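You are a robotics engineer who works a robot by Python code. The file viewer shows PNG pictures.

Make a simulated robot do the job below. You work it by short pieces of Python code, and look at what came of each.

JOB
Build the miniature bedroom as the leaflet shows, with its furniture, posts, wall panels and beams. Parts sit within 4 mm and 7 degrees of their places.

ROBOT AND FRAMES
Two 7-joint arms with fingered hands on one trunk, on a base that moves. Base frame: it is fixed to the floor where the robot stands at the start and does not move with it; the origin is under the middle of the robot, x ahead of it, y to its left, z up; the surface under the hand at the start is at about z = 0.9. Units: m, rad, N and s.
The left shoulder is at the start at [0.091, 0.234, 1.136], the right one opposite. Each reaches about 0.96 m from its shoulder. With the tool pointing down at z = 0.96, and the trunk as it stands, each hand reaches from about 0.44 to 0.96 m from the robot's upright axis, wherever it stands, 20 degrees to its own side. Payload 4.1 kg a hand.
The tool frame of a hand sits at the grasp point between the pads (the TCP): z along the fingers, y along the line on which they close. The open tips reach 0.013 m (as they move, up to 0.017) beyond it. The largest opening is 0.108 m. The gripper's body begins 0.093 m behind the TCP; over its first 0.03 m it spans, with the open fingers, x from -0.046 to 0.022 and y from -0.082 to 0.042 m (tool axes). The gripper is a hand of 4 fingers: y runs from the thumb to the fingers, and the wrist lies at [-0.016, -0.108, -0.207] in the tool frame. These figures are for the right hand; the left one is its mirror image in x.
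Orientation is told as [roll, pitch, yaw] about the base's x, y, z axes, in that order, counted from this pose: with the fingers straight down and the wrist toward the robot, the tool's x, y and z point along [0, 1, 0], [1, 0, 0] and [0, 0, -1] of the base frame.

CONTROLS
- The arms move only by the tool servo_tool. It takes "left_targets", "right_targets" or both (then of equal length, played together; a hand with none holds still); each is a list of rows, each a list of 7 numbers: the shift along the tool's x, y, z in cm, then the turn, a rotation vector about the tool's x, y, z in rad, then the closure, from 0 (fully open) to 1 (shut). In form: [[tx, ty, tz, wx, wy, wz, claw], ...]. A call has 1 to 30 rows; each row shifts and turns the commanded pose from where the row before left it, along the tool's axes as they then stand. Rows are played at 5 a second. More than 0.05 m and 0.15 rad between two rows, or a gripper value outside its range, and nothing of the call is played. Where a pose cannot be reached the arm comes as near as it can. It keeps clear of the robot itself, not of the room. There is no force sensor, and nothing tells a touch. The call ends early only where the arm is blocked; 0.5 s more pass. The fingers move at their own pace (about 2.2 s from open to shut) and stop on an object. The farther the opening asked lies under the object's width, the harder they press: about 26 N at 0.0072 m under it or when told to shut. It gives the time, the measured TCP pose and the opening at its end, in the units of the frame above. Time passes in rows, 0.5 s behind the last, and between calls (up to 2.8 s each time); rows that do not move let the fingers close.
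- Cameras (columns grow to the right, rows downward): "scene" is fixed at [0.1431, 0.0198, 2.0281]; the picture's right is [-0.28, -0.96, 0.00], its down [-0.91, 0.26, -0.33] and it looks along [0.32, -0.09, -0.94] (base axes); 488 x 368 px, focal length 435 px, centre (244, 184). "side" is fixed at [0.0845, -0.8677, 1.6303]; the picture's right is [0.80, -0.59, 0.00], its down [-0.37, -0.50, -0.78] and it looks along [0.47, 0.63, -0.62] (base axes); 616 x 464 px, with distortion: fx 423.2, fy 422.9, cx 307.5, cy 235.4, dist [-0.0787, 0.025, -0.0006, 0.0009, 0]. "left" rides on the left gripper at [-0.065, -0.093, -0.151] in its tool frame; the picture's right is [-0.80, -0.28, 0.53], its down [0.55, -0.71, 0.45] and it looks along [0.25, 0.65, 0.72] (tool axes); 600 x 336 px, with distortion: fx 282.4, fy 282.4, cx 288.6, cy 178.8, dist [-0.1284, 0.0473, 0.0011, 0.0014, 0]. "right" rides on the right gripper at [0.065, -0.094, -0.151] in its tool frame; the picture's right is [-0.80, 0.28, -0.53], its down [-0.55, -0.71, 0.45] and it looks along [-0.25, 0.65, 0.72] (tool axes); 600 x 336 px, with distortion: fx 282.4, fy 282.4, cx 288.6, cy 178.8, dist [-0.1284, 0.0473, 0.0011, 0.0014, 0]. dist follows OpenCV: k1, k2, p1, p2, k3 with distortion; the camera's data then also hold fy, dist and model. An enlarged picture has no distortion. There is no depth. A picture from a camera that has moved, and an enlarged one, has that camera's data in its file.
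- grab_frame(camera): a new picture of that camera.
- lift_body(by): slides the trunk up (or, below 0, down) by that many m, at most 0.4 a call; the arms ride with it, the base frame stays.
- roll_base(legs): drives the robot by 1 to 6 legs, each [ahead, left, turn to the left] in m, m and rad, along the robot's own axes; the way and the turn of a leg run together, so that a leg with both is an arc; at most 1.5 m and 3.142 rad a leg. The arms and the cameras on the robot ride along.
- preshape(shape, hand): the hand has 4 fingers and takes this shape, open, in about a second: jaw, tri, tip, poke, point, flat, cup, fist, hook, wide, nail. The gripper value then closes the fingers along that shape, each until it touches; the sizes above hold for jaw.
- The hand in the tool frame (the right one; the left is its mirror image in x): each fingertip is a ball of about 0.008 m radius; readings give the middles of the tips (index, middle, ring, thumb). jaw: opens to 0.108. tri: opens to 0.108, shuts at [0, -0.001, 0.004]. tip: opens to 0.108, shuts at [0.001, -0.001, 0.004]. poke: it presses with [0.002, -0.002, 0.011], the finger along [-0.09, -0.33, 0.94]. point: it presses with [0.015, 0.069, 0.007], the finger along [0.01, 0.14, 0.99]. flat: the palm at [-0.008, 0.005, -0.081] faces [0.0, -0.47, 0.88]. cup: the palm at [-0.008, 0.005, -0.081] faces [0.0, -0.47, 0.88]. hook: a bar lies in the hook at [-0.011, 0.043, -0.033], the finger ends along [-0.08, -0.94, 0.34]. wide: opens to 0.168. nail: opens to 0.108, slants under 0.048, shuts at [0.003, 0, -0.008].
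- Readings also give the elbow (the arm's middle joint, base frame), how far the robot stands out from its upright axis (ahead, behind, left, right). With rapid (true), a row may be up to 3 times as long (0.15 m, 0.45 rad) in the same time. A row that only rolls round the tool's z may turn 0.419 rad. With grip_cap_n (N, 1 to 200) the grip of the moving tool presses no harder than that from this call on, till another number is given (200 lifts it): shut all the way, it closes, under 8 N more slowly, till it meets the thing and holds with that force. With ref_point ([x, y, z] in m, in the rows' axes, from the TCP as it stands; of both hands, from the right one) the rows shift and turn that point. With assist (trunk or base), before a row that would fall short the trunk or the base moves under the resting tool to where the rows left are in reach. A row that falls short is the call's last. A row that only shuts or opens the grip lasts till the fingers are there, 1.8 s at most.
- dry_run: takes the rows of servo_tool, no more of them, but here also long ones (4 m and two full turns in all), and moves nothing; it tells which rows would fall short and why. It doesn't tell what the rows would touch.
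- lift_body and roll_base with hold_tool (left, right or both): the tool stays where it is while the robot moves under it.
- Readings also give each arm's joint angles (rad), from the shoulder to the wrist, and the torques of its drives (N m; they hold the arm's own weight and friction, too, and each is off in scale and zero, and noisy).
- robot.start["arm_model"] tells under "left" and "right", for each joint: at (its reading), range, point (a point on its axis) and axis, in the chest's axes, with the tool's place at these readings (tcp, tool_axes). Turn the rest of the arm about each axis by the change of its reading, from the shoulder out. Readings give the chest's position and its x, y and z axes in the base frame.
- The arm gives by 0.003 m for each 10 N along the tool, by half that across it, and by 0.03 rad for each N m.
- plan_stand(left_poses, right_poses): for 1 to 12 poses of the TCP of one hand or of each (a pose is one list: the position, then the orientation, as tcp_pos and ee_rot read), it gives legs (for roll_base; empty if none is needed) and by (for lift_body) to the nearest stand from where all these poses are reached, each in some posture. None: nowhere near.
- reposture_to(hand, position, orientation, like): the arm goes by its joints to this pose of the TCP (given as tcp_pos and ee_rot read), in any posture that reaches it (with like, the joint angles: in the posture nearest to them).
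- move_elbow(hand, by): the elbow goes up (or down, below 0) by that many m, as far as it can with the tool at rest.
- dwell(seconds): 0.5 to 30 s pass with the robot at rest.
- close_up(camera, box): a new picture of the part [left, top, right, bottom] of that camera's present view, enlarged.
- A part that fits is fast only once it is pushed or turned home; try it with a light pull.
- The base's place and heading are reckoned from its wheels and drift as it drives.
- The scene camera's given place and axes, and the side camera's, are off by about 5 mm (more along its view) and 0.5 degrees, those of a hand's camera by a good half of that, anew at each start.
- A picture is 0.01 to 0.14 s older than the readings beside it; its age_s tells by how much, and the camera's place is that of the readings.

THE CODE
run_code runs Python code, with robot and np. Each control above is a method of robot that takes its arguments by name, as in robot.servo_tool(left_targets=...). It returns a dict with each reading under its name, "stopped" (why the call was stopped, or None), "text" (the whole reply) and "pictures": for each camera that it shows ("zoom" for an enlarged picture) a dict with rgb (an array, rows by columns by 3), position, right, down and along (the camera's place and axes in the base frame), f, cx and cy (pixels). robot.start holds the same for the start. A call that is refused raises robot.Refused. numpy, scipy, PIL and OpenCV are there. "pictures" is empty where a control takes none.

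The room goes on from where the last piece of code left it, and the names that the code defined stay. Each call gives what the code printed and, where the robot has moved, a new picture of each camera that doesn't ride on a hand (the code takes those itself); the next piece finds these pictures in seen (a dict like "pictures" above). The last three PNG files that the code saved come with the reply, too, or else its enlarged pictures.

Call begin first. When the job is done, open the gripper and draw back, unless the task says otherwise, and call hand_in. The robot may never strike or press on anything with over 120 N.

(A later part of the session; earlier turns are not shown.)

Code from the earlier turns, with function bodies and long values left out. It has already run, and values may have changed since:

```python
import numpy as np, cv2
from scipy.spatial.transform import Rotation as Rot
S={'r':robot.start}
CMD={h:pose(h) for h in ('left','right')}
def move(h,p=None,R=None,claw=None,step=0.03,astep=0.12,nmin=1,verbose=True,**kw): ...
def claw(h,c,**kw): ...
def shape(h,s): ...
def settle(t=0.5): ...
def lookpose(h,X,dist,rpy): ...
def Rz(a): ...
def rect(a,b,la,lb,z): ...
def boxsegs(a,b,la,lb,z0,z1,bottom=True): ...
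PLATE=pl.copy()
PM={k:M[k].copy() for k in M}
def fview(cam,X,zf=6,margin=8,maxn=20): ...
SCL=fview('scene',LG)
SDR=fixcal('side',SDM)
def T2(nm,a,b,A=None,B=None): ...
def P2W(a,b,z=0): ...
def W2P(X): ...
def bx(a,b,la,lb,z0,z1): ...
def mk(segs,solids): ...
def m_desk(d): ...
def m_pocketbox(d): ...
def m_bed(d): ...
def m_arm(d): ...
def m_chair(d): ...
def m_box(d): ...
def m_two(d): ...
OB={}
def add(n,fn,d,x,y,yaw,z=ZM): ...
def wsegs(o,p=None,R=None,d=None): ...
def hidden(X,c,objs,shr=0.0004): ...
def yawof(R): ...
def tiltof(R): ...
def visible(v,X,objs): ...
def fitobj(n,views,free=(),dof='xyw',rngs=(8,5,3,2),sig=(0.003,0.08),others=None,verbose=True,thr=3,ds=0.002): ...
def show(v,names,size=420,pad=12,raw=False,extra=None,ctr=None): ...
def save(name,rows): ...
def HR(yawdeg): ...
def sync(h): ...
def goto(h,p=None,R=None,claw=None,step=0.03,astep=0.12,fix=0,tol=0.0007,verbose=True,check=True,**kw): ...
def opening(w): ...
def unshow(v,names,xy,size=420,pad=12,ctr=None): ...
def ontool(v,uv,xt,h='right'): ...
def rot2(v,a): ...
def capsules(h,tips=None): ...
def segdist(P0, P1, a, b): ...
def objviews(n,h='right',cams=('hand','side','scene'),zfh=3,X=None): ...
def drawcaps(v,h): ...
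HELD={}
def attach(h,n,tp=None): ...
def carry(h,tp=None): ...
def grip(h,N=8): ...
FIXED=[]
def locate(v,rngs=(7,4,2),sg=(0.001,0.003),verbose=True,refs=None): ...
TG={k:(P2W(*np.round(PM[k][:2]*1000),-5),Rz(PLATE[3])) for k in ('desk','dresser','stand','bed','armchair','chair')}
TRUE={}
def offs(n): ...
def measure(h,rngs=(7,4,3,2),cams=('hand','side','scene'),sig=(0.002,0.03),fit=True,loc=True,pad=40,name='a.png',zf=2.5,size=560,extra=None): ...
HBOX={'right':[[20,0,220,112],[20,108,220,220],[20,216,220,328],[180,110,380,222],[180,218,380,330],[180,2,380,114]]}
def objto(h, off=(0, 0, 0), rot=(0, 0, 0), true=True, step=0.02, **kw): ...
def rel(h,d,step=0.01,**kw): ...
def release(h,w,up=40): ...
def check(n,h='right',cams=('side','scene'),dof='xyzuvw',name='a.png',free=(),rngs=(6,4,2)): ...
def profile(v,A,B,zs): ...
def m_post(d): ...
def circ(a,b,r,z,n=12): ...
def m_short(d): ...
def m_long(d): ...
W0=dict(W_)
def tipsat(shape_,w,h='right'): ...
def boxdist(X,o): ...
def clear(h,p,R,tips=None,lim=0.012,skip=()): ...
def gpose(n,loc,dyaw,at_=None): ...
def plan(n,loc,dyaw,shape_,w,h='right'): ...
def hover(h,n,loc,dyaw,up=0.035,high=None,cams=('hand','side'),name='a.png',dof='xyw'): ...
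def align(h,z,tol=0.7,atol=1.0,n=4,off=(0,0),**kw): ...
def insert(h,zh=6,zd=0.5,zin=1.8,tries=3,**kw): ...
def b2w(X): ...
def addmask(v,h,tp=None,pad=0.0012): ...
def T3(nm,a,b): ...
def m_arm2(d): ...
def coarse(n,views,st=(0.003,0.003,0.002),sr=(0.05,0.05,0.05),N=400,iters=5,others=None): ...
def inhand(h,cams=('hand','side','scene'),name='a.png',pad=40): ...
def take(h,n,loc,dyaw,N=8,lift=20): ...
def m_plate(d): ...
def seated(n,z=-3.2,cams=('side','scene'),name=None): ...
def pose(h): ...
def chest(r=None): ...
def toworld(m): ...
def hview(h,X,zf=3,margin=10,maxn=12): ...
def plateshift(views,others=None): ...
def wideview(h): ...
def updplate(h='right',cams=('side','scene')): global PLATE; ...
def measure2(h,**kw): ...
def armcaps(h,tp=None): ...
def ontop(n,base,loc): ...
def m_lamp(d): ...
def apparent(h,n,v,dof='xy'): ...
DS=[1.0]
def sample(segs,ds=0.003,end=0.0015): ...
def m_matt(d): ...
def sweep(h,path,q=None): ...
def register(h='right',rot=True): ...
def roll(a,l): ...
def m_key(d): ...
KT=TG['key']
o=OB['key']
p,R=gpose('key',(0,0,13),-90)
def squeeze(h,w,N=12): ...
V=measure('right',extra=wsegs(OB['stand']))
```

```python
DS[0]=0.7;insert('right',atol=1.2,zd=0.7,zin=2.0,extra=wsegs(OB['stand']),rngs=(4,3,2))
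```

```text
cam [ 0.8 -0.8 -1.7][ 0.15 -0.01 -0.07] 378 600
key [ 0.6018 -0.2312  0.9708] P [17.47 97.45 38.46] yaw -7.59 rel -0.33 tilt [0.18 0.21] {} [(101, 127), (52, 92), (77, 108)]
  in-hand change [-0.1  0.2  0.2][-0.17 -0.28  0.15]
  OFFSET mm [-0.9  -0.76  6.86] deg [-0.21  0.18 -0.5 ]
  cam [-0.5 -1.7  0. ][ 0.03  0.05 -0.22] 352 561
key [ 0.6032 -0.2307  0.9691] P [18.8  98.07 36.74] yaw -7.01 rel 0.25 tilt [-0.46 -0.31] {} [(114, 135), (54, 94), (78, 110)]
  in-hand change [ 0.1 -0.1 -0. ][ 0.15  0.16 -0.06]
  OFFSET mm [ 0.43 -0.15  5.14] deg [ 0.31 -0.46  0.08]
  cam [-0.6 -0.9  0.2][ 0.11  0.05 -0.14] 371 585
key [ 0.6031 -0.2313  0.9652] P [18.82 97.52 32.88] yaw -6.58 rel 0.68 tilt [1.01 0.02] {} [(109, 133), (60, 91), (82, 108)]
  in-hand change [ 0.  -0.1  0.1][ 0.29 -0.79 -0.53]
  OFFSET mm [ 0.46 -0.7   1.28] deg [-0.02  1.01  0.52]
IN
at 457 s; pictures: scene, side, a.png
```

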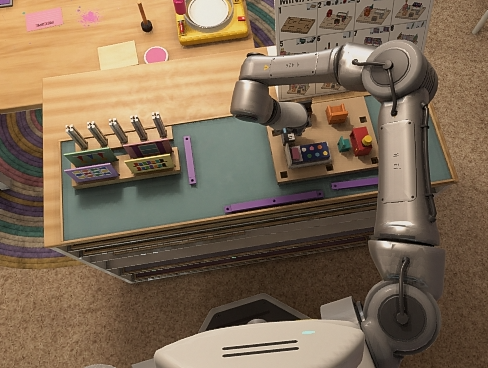

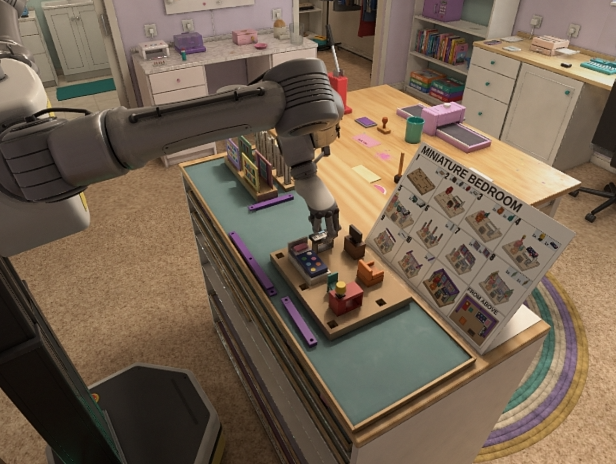

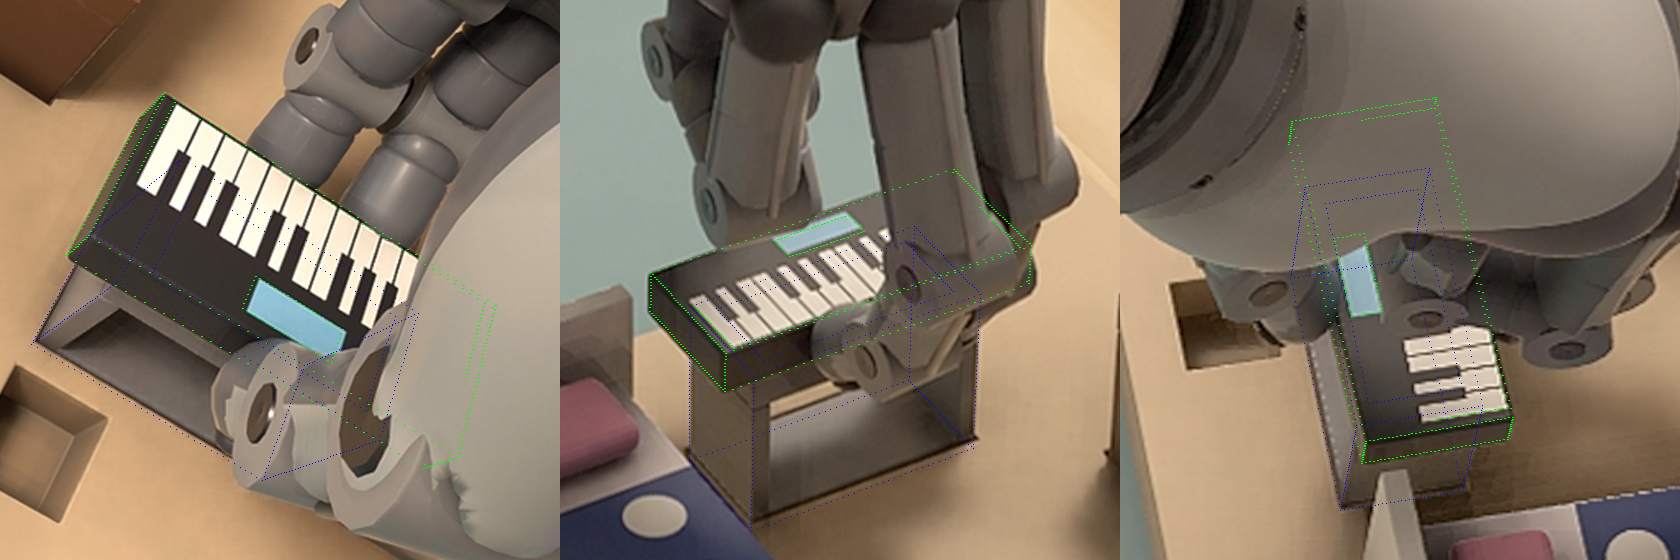

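```python
rel('right',(0,0,-0.7),step=0.001)
release('right',40,60)
goto('right',[0.52,-0.05,1.12],HR(-60))
roll(0.03,0.20)
DS[0]=1.0
V=check('key',name='b.png');FIXED.append('key')
for n in ('lamp','tv','matt','chair','armchair'): check(n,name=None)
Vp=updplate()
save('a.png',[Vp[0]['rgb']])
```

```text
open 0.0412
right [ 0.5211 -0.0498  1.1195] yaw -60.2 err [ 1.1  0.2 -0.5][ 0.1   0.06 -0.16] w 0.0412 q [ 1.95  0.61 -1.8   1.84 -1.58  1.62 -0.56]
[0.0381, 0.2276, 0.008] None
key [ 0.6036 -0.2302  0.9649] P [19.14 98.62 32.56] yaw -6.5 rel 0.76 tilt [-0.09  0.41] {} [(160, 212), (171, 215)]
  OFFSET mm [0.77 0.4  0.96] deg [-0.41 -0.09  0.59]
lamp [ 0.5051 -0.4139  0.9732] P [-55.4  -96.03  40.89] yaw 81.9 rel 89.16 tilt [ 0.23 -0.57] {} [(55, 60), (45, 65)]
  OFFSET mm [-0.32  0.03  0.39] deg [ 0.57  0.24 -1.61]
tv [ 0.6543 -0.2916  0.969 ] P [77.16 44.11 36.66] yaw -6.78 rel 0.48 tilt [0.81 0.21] {} [(94, 121), (89, 116)]
  OFFSET mm [-0.23 -0.28  0.06] deg [-0.21  0.81  0.51]
matt [ 0.5297 -0.2694  0.9471] P [-49.19  50.36  14.81] yaw -7.22 rel 0.04 tilt [0.27 0.1 ] {} [(196, 239), (204, 254)]
  OFFSET mm [-0.8  -0.26  0.91] deg [-0.1   0.27 -0.11]
chair [ 0.5283 -0.3704  0.9295] P [-37.81 -49.98  -2.82] yaw -7.61 rel -0.35 tilt [-0.54  0.55] {} [(71, 87), (121, 133)]
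  OFFSET mm [0.19 0.02 0.68] deg [-0.54 -0.54 -0.35]
armchair [ 0.623  -0.383   0.9287] P [ 57.69 -50.48  -3.66] yaw -8.01 rel -0.75 tilt [ 1.07 -0.2 ] {} [(152, 206), (184, 228)]
  OFFSET mm [-0.31 -0.48 -0.16] deg [ 0.19  1.08 -0.75]
plate [ 0.5721 -0.3257  0.9323] P [-0.02 -0.04  0.  ] yaw -7.26 rel 0.0 tilt [0. 0.] {} [(166, 169), (233, 233)]
at 466 s; pictures: scene, side, b.png, a.png
```

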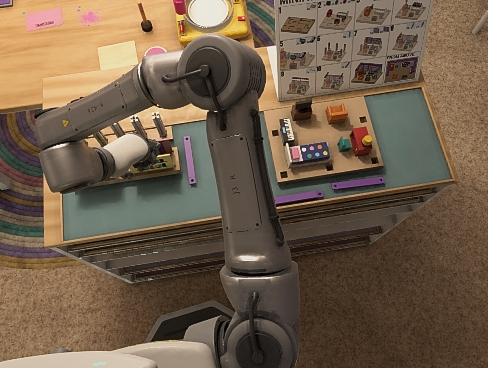

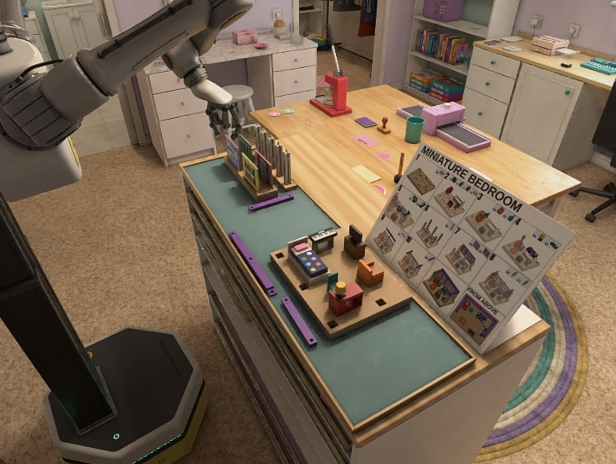

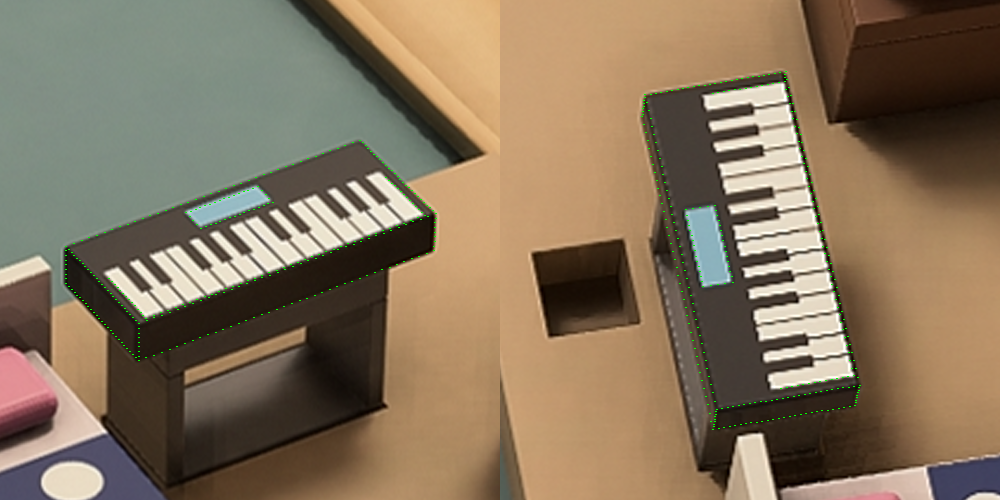

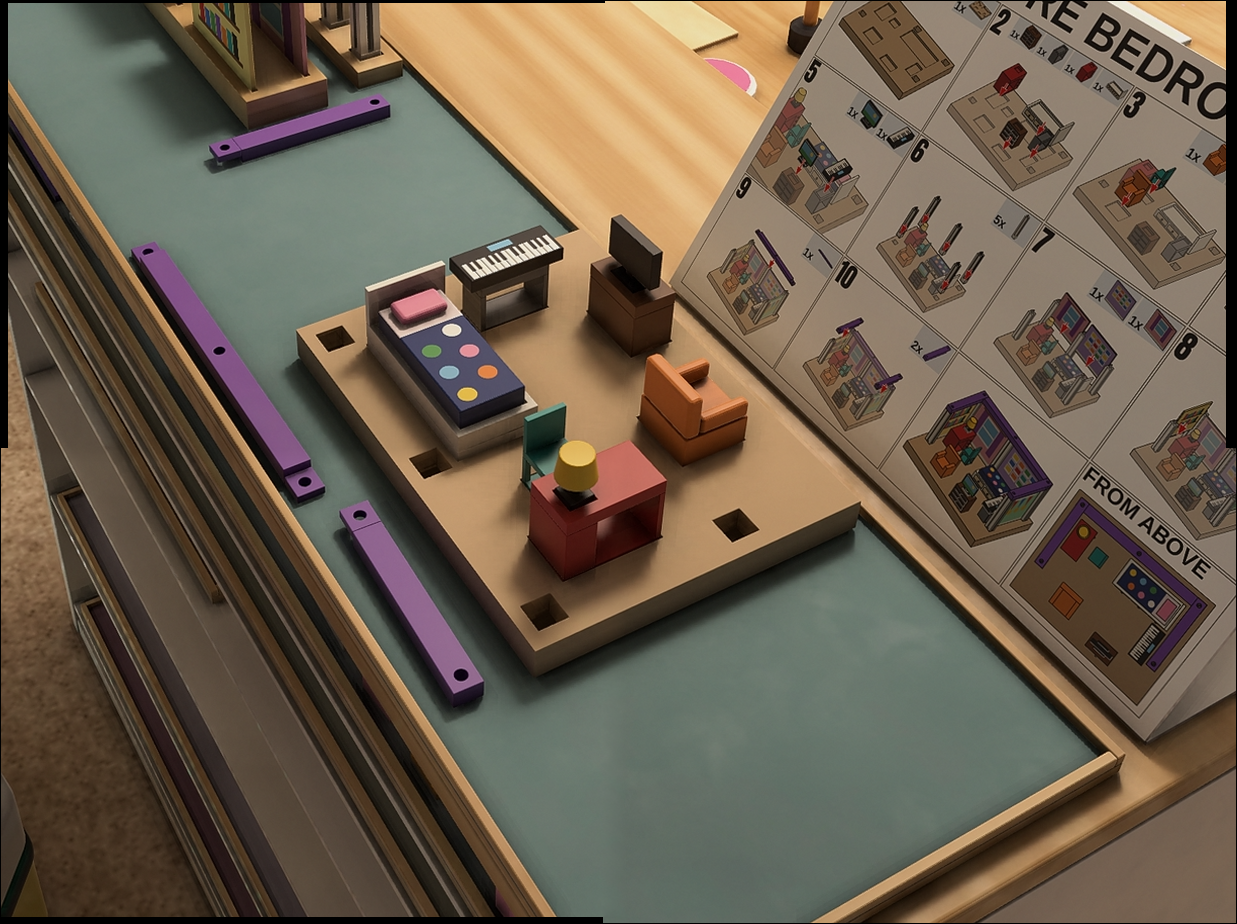

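```python
goto('right',[0.49,-0.33,1.09],HR(-52));q=register()
shape('right','tip');claw('right',opening(34))
goto('right',[0.60,-0.05,1.12],HR(-7.3))
plan('post0',(0,0,116),0,'tip',34)
p,R=lookpose('right',OB['post0']['p']+[0,0,0.07],0.27,[0,-0.1,0.1]);print(p,clear('right',p,R))
goto('right',p,R);settle()
V=objviews('post0',zfh=3);save('a.png',[V[0]['rgb']])
save('b.png',[[show(v,'post0',700,20) for v in V[:2]]])
```

```text
right [ 0.4889 -0.3292  1.0908] yaw -52.1 err [-1.1  0.8  0.8][ 0.01  0.08 -0.08] w 0.0412 q [ 1.86  1.94 -2.11  2.05 -2.11  1.13 -1.61]
  cam [-1.6 -4.  -1.1][ 0.09 -0.05 -0.29] 1024 1249
reg [-1.6 -3.8 -1.1][ 0.09 -0.05 -0.29]
right [ 0.6007 -0.0521  1.1165] yaw -7.3 err [ 0.7 -2.1 -3.5][-0.16  0.14  0.03] w 0.0347 q [ 1.89  1.36 -1.95  2.08 -2.02  0.94 -1.72]
pick  [0.7143 0.0926 1.026 ] -7.3 {'post0': (6.0, 't3')}
[0.6599 0.0167 1.0486] {}
right [0.6593 0.0174 1.0504] yaw 6.0 err [-0.6  0.7  1.8][-0.31  0.2   0.26] w 0.0347 q [ 1.73  1.12 -1.91  1.95 -2.29  0.79 -1.63]
at 479 s; pictures: scene, side, a.png, b.png
```

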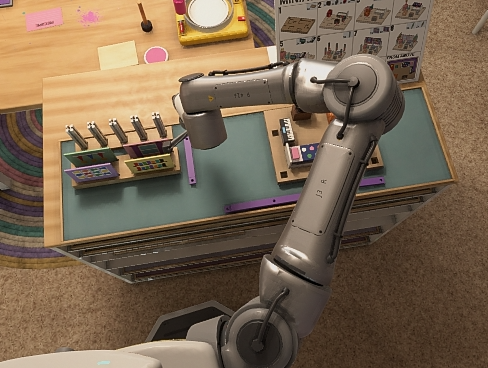

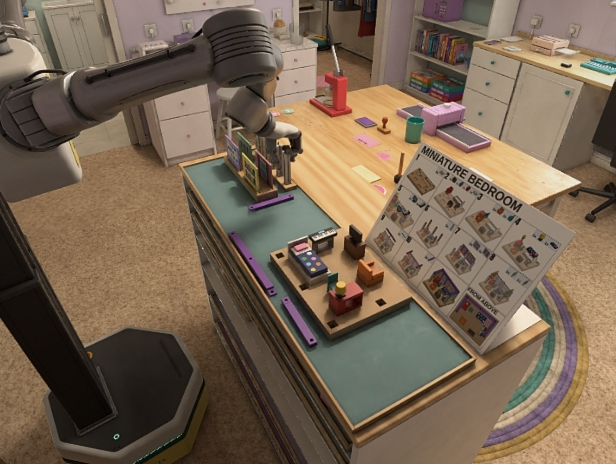

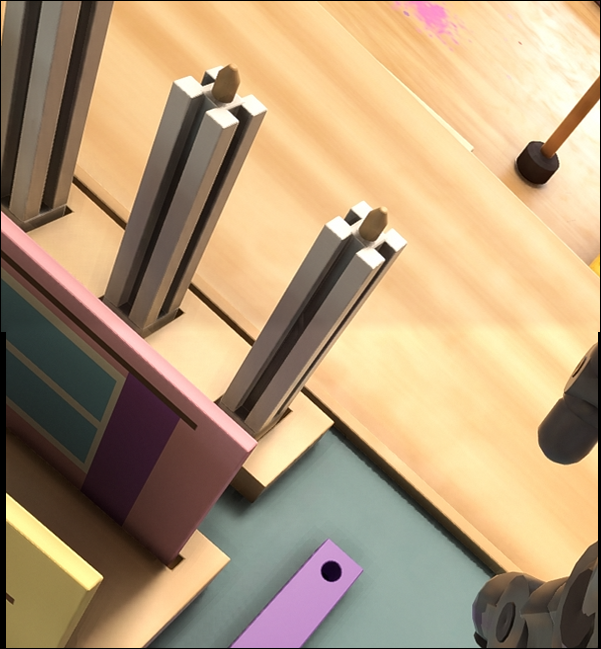

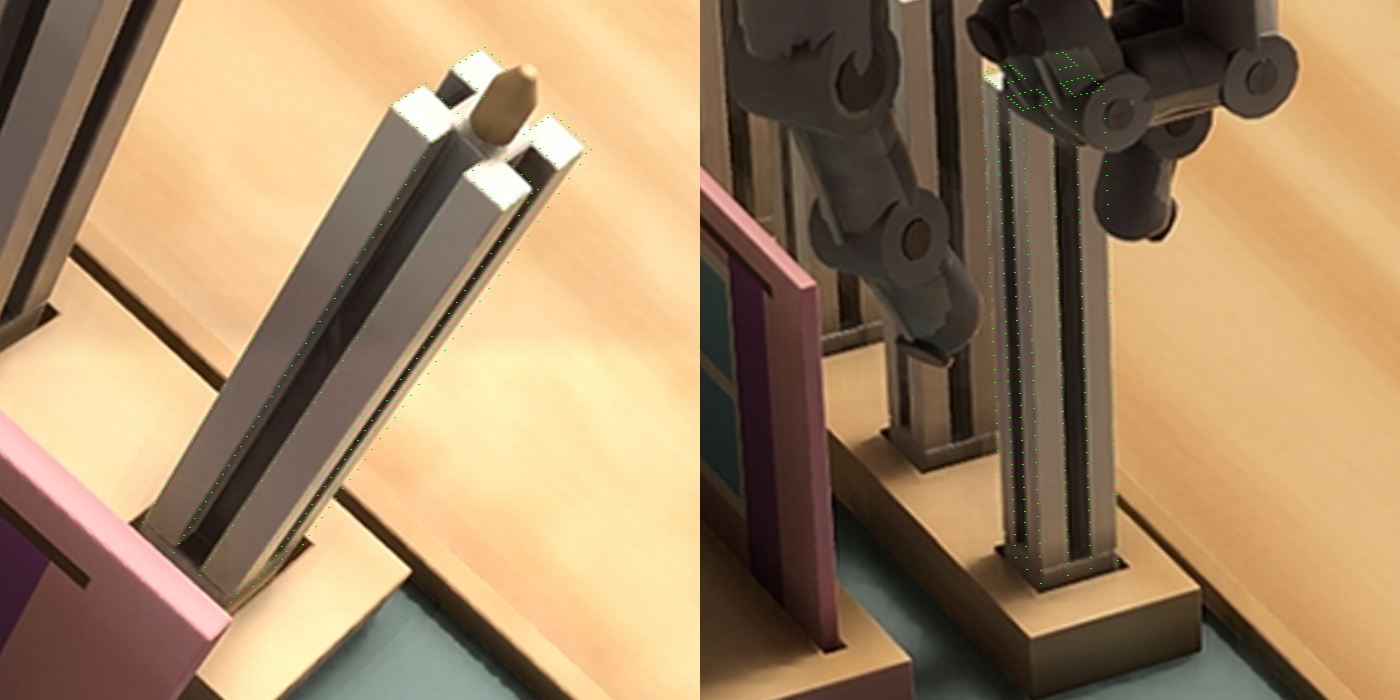

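```python
def m_post(d):
    w,H,g,z0,zb=d['w'],d['H'],d['g'],d['z0'],d['zb'];c=(w-g)/2;S_=[]
    for sa in (1,-1):
        for sb in (1,-1):
            S_.append(rect(sa*(w-c)/2,sb*(w-c)/2,c,c,H))
            for a,b in ((w/2,w/2),(w/2,g/2),(g/2,w/2)): S_.append(np.array([[[sa*a,sb*b,H],[sa*a,sb*b,z0]]]))
    S_.append(boxsegs(0,0,d['fw'],d['fw'],zb,z0))
    return mk(S_,[bx(0,0,w,w,zb,H),bx(0,0,5,5,H,H+11)])
for i in range(5): o=OB['post%d'%i];o['fn']=m_post;o['d'].update(z0=19,zb=1,fw=18,H=124)
Vh=V
fitobj('post0',[V[1],V[2],SCL,W0],['z0','H','w','g'],dof='xyw',rngs=(3,2,2))
goto('right',[0.68,0.04,1.09],HR(-7.3))
V=hover('right','post0',(0,0,115),0,up=0.035,high=1.09,cams=('hand','side'),dof='xy',name='b.png')
```

```text
post0 [0.7149 0.0928 0.91  ] P [ 88.83 433.17 -22.3 ] yaw -6.68 rel 0.57 tilt [0. 0.] {'z0': np.float64(18.9), 'H': np.float64(123.2), 'w': np.float64(17.7), 'g': np.float64(5.2)} [(221, 252), (297, 351), (269, 353), (313, 337)]
right [0.6788 0.04   1.0904] yaw -7.3 err [-1.2 -0.   0.4][ 0.28 -0.04  0.02] w 0.0347 q [ 1.83  1.02 -1.9   1.81 -1.98  0.94 -1.64]
right [0.7165 0.0949 1.091 ] yaw -6.9 err [1.5 2.1 1. ][ 0.07  0.11 -0.19] w 0.0347 q [ 1.81  0.87 -1.86  1.64 -1.92  0.95 -1.68]
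right [0.7147 0.0931 1.0618] yaw -6.8 err [-0.3  0.3  1.8][ 0.17 -0.02 -0.13] w 0.0347 q [ 1.77  0.85 -1.87  1.64 -1.98  0.94 -1.63]
post0 [0.7144 0.0925 0.91  ] P [ 88.33 432.74 -22.3 ] yaw -6.68 rel 0.57 tilt [0. 0.] {} [(273, 324), (290, 327)]
  moved [-0.5 -0.4  0. ]
at 483 s; pictures: scene, side, b.png
```

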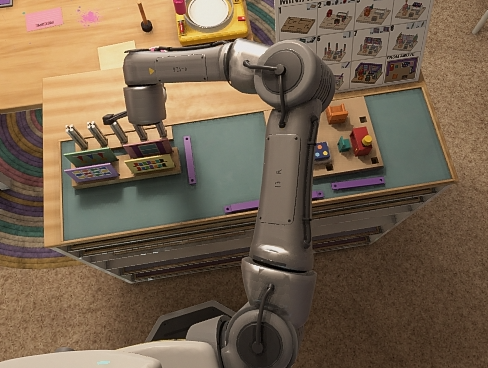

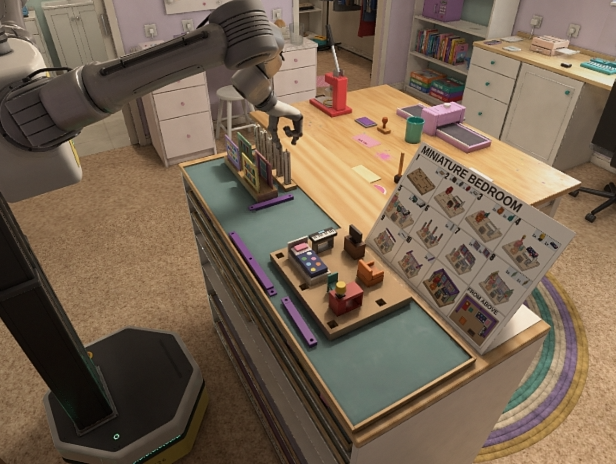

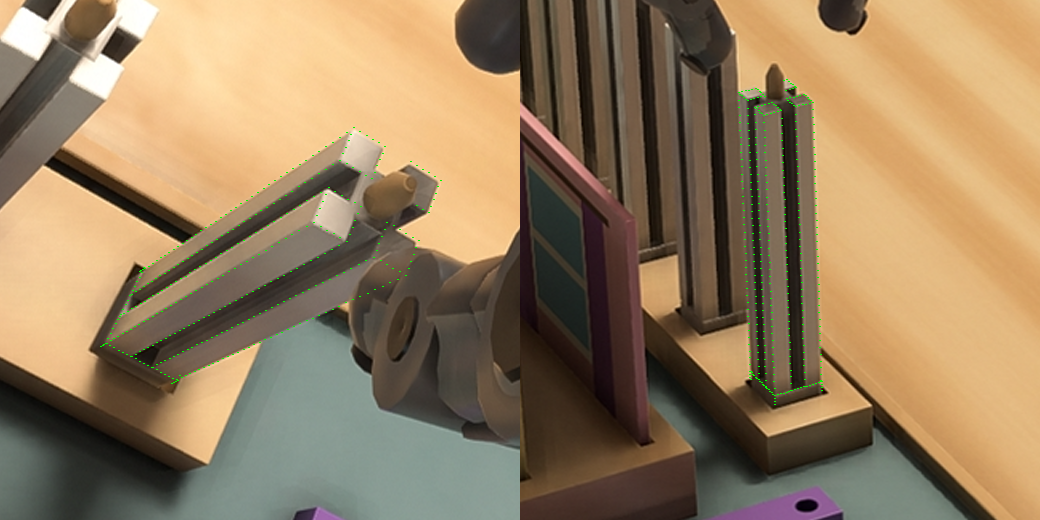

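```python
p,R=gpose('post0',(0,0,114),0);goto('right',p,R,step=0.01,fix=2)
squeeze('right',19);squeeze('right',11)
attach('right','post0');rel('right',(0,0,35),step=0.005);print(S['r']['right_gripper_width'],S['r']['right_fingertips'])
V=inhand('right',cams=('hand','side'),name='b.png')
o=OB['post0'];ft=o['p']+o['R']@[0,0,0.01]
Vf=[hview('right',[ft],6),fview('side',[ft])]
save('a.png',[[show(v,'post0',600,25,raw=r_,ctr=[ft+[0.012,0.012,0.012],ft-[0.012,0.012,0.012],ft+[-0.012,0.012,0],ft+[0.012,-0.012,0]]) for v in Vf] for r_ in (True,False)])
```

```text
right [0.7156 0.091  1.0238] yaw -6.8 err [ 1.2 -1.5 -0.2][ 0.18  0.04 -0.14] w 0.0347 q [ 1.73  0.81 -1.9   1.62 -2.05  0.9  -1.57]
w 0.0182 [[1.6, 13.9, 4.6], [-8.7, -3.7, -56.1], [-26.4, -7.1, -65.5], [0.0, -17.3, 3.6]]
w 0.0166 [[1.6, 13.9, 4.6], [-9.0, -3.0, -62.0], [-27.7, -4.6, -68.4], [0.8, -15.4, 3.3]]
0.0133 [[0.0011, 0.0111, 0.004], [-0.0088, -0.0026, -0.0627], [-0.0266, -0.004, -0.0709], [-0.0003, -0.0132, 0.0021]]
  coarse [-1.4 -1.6 -0.6][-1.35  3.13  1.62]
post0 [0.7093 0.0907 0.9468] P [ 83.49 430.38  14.48] yaw -5.19 rel 2.06 tilt [3.21 1.31] {} [(256, 285), (287, 310)]
  rel [ -2.5701  -6.2305 113.5809]
at 491 s; pictures: scene, side, b.png, a.png
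```

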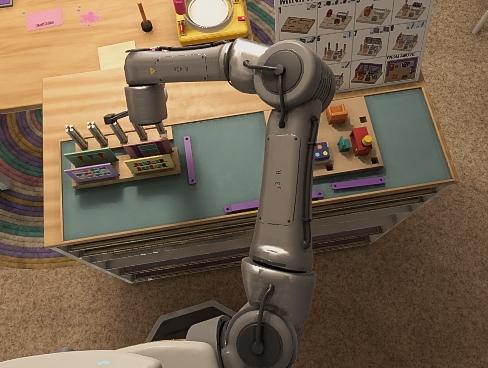

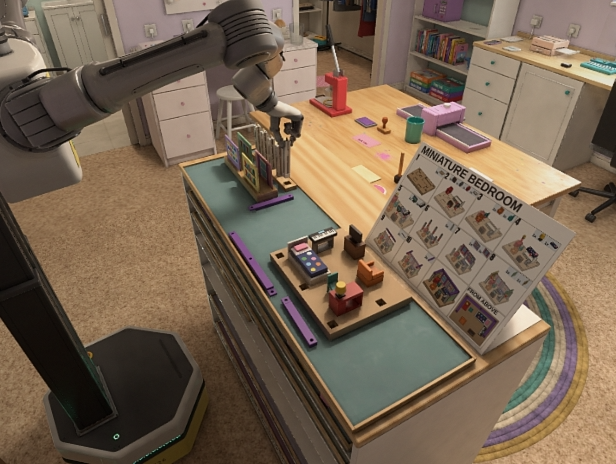

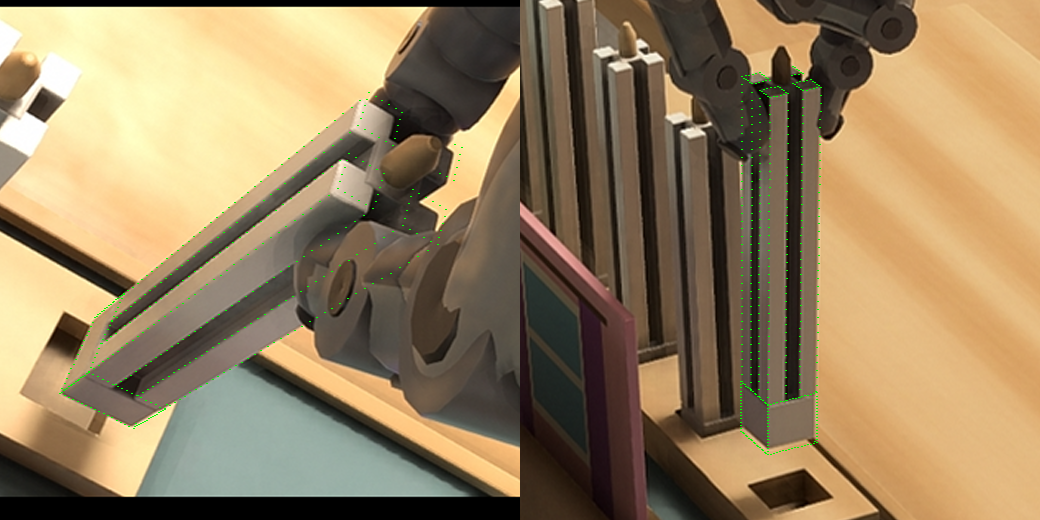

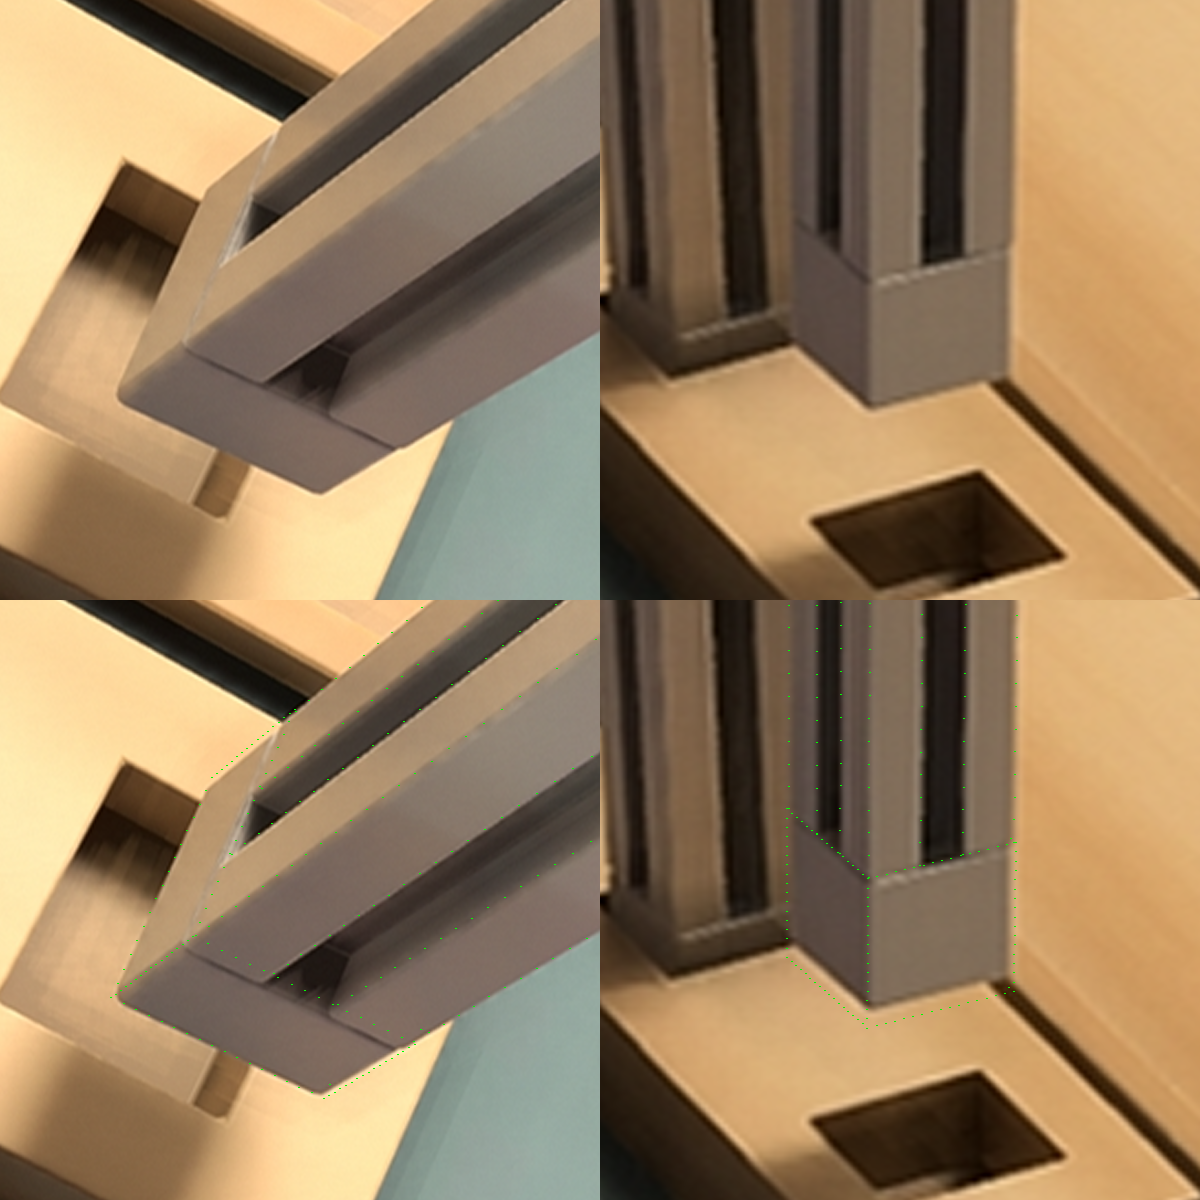

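```python
o=OB['post0'];o['d'].update(zb=3,fw=17.4)
fitobj('post0',V,['zb','fw','z0','w','g','H'],dof='xyzuvw',rngs=(3,2,2),sig=(0.001,0.02));attach('right','post0')
print(profile(SDR,P2W(29,-115.7),P2W(41,-115.7),np.arange(0,-22,-1.)))
D_=dict(o['d']);dz=D_['zb']
HOLES=dict(post0='hFL',post1='hNL',post2='hNM',post3='hFR',post4='hNR')
for n,k in HOLES.items(): TG[n]=(P2W(*np.round(PM[k][:2]*1000),-16-dz),Rz(PLATE[3]))
rel('right',(0,-20,70),step=0.02)
goto('right',[0.68,0.0,1.17])
objto('right',(0,20,90),true=False,step=0.03)
objto('right',(0,3,35),true=False)
V=measure2('right',size=640,pad=15)
```

```text
post0 [0.7093 0.0908 0.9467] P [ 83.45 430.4   14.44] yaw -5.19 rel 2.07 tilt [3.25 1.29] {'zb': np.float64(2.9), 'fw': np.float64(17.4), 'z0': np.float64(18.5), 'w': np.float64(17.7), 'g': np.float64(5.2), 'H': np.float64(123.4)} [(249, 273), (302, 320)]
[132.  43.  39.  39.  36.  34.  34.  32.  30.  34.  43.  52.  60.  69.  80.  90.  98. 107. 119. 130. 141. 147.]
right [0.68   0.0009 1.1702] yaw -6.8 err [0.  0.9 0.2][ 0.23 -0.03 -0.13] w 0.0117 q [ 1.92  1.18 -1.87  1.8  -1.81  0.96 -1.88]
right [ 0.6267 -0.1838  1.1197] yaw -8.9 err [1.8 2.7 2.4][ 0.07 -0.25  0.08] w 0.012 q [ 1.8   1.62 -1.98  1.91 -1.93  0.71 -2.11]
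right [ 0.6212 -0.207   1.0607] yaw -8.9 err [-1.6 -3.7 -1.6][ 0.07 -0.25  0.08] w 0.0097 q [ 1.69  1.59 -2.03  1.88 -2.08  0.59 -2.  ]
  cam [-0.3 -1.6  1.4][0.07 0.05 0.01] 94 114
  in-hand change [-0.  0.  0.][ 0. -0.  0.]
  OFFSET mm [ 0.01 -1.06 33.04] deg [ 0.16 -0.14  0.18]
  coarse [-0.8  0.8 -2.2][-2.47  1.16 -0.77]
  cam [-0.3 -1.6  1.4][0.07 0.05 0.02] 97 118
post0 [ 0.6203 -0.2091  0.9443] P [ 33.13 121.68  12.02] yaw -7.83 rel -0.57 tilt [0.81 2.46] {} [(280, 317), (209, 215), (85, 141)]
  in-hand change [ 0.1 -0.   0. ][ 0.09 -0.02 -0.02]
  OFFSET mm [-1.87 -3.32 30.92] deg [-2.47  0.8  -0.55]
at 498 s; pictures: scene, side, a.png
```

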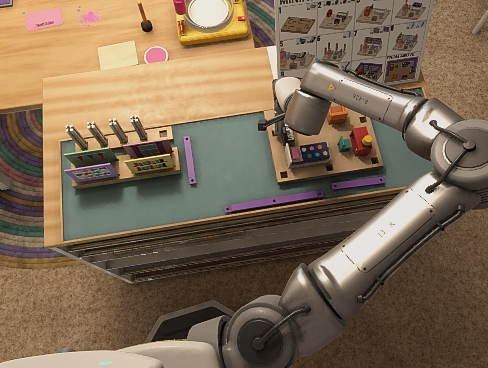

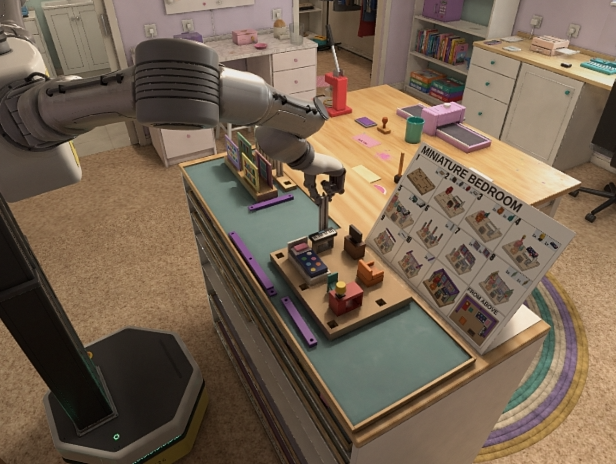

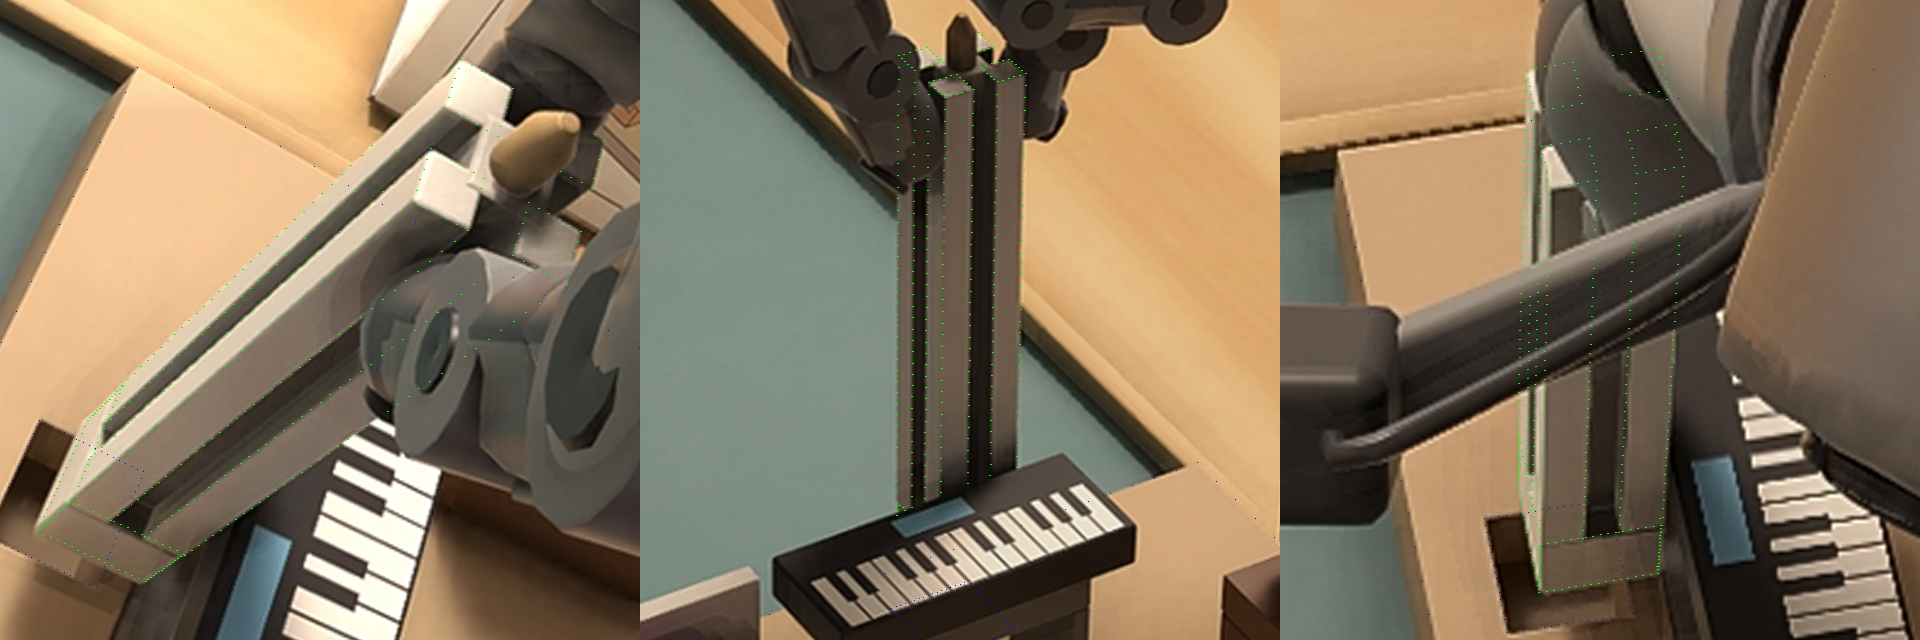

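```python
def sync(h):
    p,R=pose(h);e=p-CMD[h][0];CMD[h]=(CMD[h][0]+(e if np.linalg.norm(e)>0.006 else 0.35*e),CMD[h][1])
def objto(h,off=(0,0,0),rot=(0,0,0),true=True,step=0.02,gain=1.0,**kw):
    n,t,Rr=HELD[h];Q=Rz(PLATE[3]);po=TG[n][0]+Q@np.array(off)/1000;Ro=Rot.from_rotvec(Q@np.radians(rot)).as_matrix()@TG[n][1]
    R=Ro@Rr.T;p=po-R@t
    if not true: return goto(h,p,R,step=step,**kw)
    pt,Rt=TRUE[h]
    if gain<1:
        pc=pt+Rt@t;Rn=Rot.from_rotvec(Rot.from_matrix(R@Rt.T).as_rotvec()*gain).as_matrix()@Rt;d=po-pc;d[:2]*=gain;R=Rn;p=pc+d-R@t
    r=move(h,CMD[h][0]+p-pt,R@Rt.T@CMD[h][1],step=step,verbose=False,**kw);TRUE[h]=(p,R);return r
HBOX['right']=[[0,0,200,112],[0,110,200,222],[0,220,200,332],[170,110,370,222],[170,220,370,332],[170,2,370,114]]
def align(h,z,tol=0.7,atol=1.0,n=4,off=(0,0),rot=(0,0,0),g=0.7,**kw):
    for i in range(n):
        e,a=offs(HELD[h][0]);big=np.abs(e[:2]-off).max()>1.5 or np.abs(a-rot).max()>1.5
        objto(h,(off[0],off[1],z),rot,step=0.004,gain=1.0 if big else g);V=measure(h,**kw);e,a=offs(HELD[h][0])
        if np.abs(e[:2]-off).max()<tol and np.abs(a-rot).max()<atol: break
    return V
V=align('right',26,n=1,off=(0,1),size=640,pad=15)
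V=align('right',19,tol=0.5,n=4,size=640,pad=15);print(S['r']['right_fingertips'])
```

```text
cam [-0.4 -0.5  0.3][0.14 0.05 0.08] 94 109
post0 [ 0.6252 -0.2082  0.941 ] P [ 37.84 123.19   8.64] yaw -7.12 rel 0.13 tilt [-1.25  0.94] {} [(284, 318), (197, 201), (55, 87)]
  in-hand change [-2.1  2.  -0.4][-1.23 -1.16 -0.43]
  OFFSET mm [ 2.84 -1.81 27.53] deg [-0.94 -1.25  0.12]
  cam [ 0.2 -0.8  0.1][ 0.14  0.01 -0.02] 78 108
post0 [ 0.6222 -0.2064  0.9314] P [ 34.6  124.63  -0.92] yaw -7.15 rel 0.11 tilt [0.05 0.79] {} [(288, 312), (181, 183), (89, 107)]
  in-hand change [-0.9 -0.1  0.5][ 0.17 -0.37  0.06]
  OFFSET mm [-0.4  -0.37 17.98] deg [-0.79  0.05  0.11]
[[0.0006, 0.012, 0.006], [-0.0086, -0.0041, -0.0525], [-0.0265, -0.0083, -0.0609], [0.0007, -0.0148, 0.0029]]
at 499 s; pictures: scene, side, a.png
```

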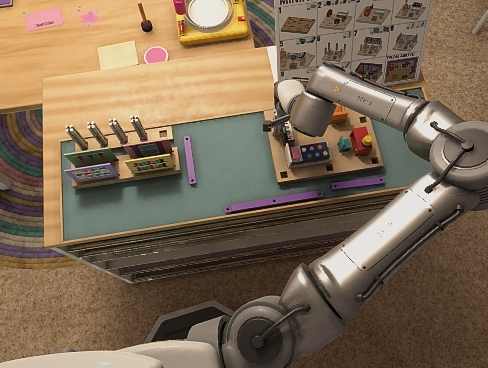

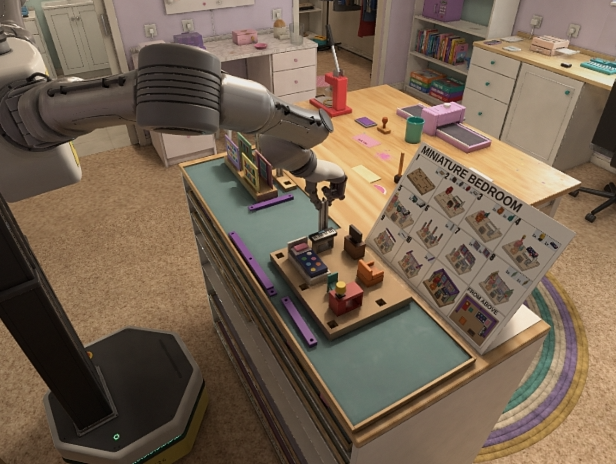

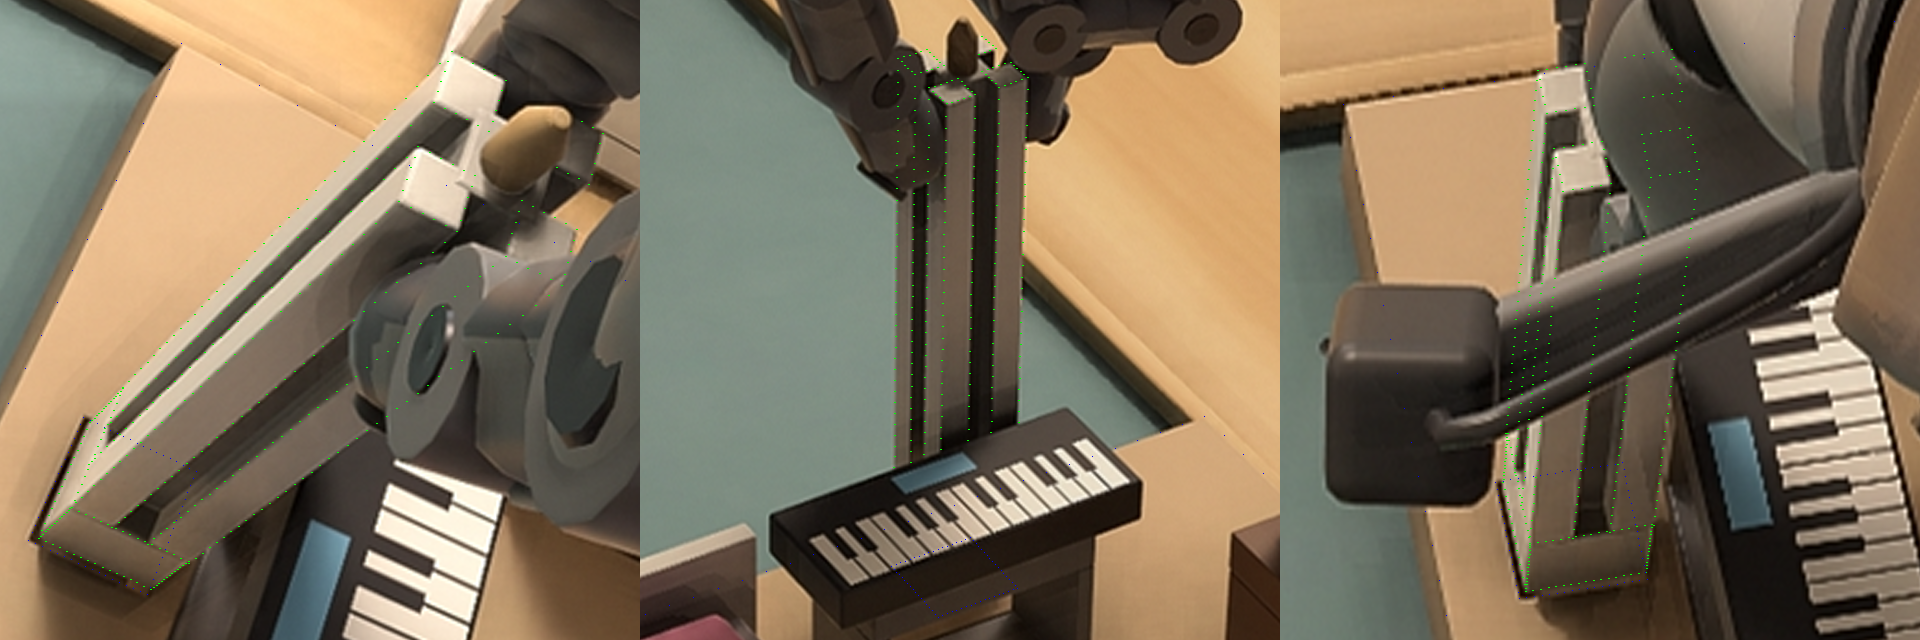

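```python
objto('right',(0,0,13.5),step=0.002,gain=0.5);V=measure('right',size=640,pad=15);print(S['r']['right_fingertips'])
```

```text
cam [ 0.1 -0.9  0.6][ 0.16  0.03 -0.01] 86 105
post0 [ 0.6229 -0.2058  0.9271] P [ 35.24 125.27  -5.22] yaw -7.29 rel -0.03 tilt [-0.08 -0.09] {} [(275, 292), (161, 171), (49, 79)]
  in-hand change [ 0.8 -0.1 -0.5][-0.14  0.28  0.07]
  OFFSET mm [ 0.24  0.27 13.68] deg [ 0.09 -0.08 -0.03]
[[0.0006, 0.012, 0.006], [-0.0086, -0.0041, -0.0525], [-0.0265, -0.0083, -0.0609], [0.0007, -0.0148, 0.0029]]
at 500 s; pictures: scene, side, a.png
```

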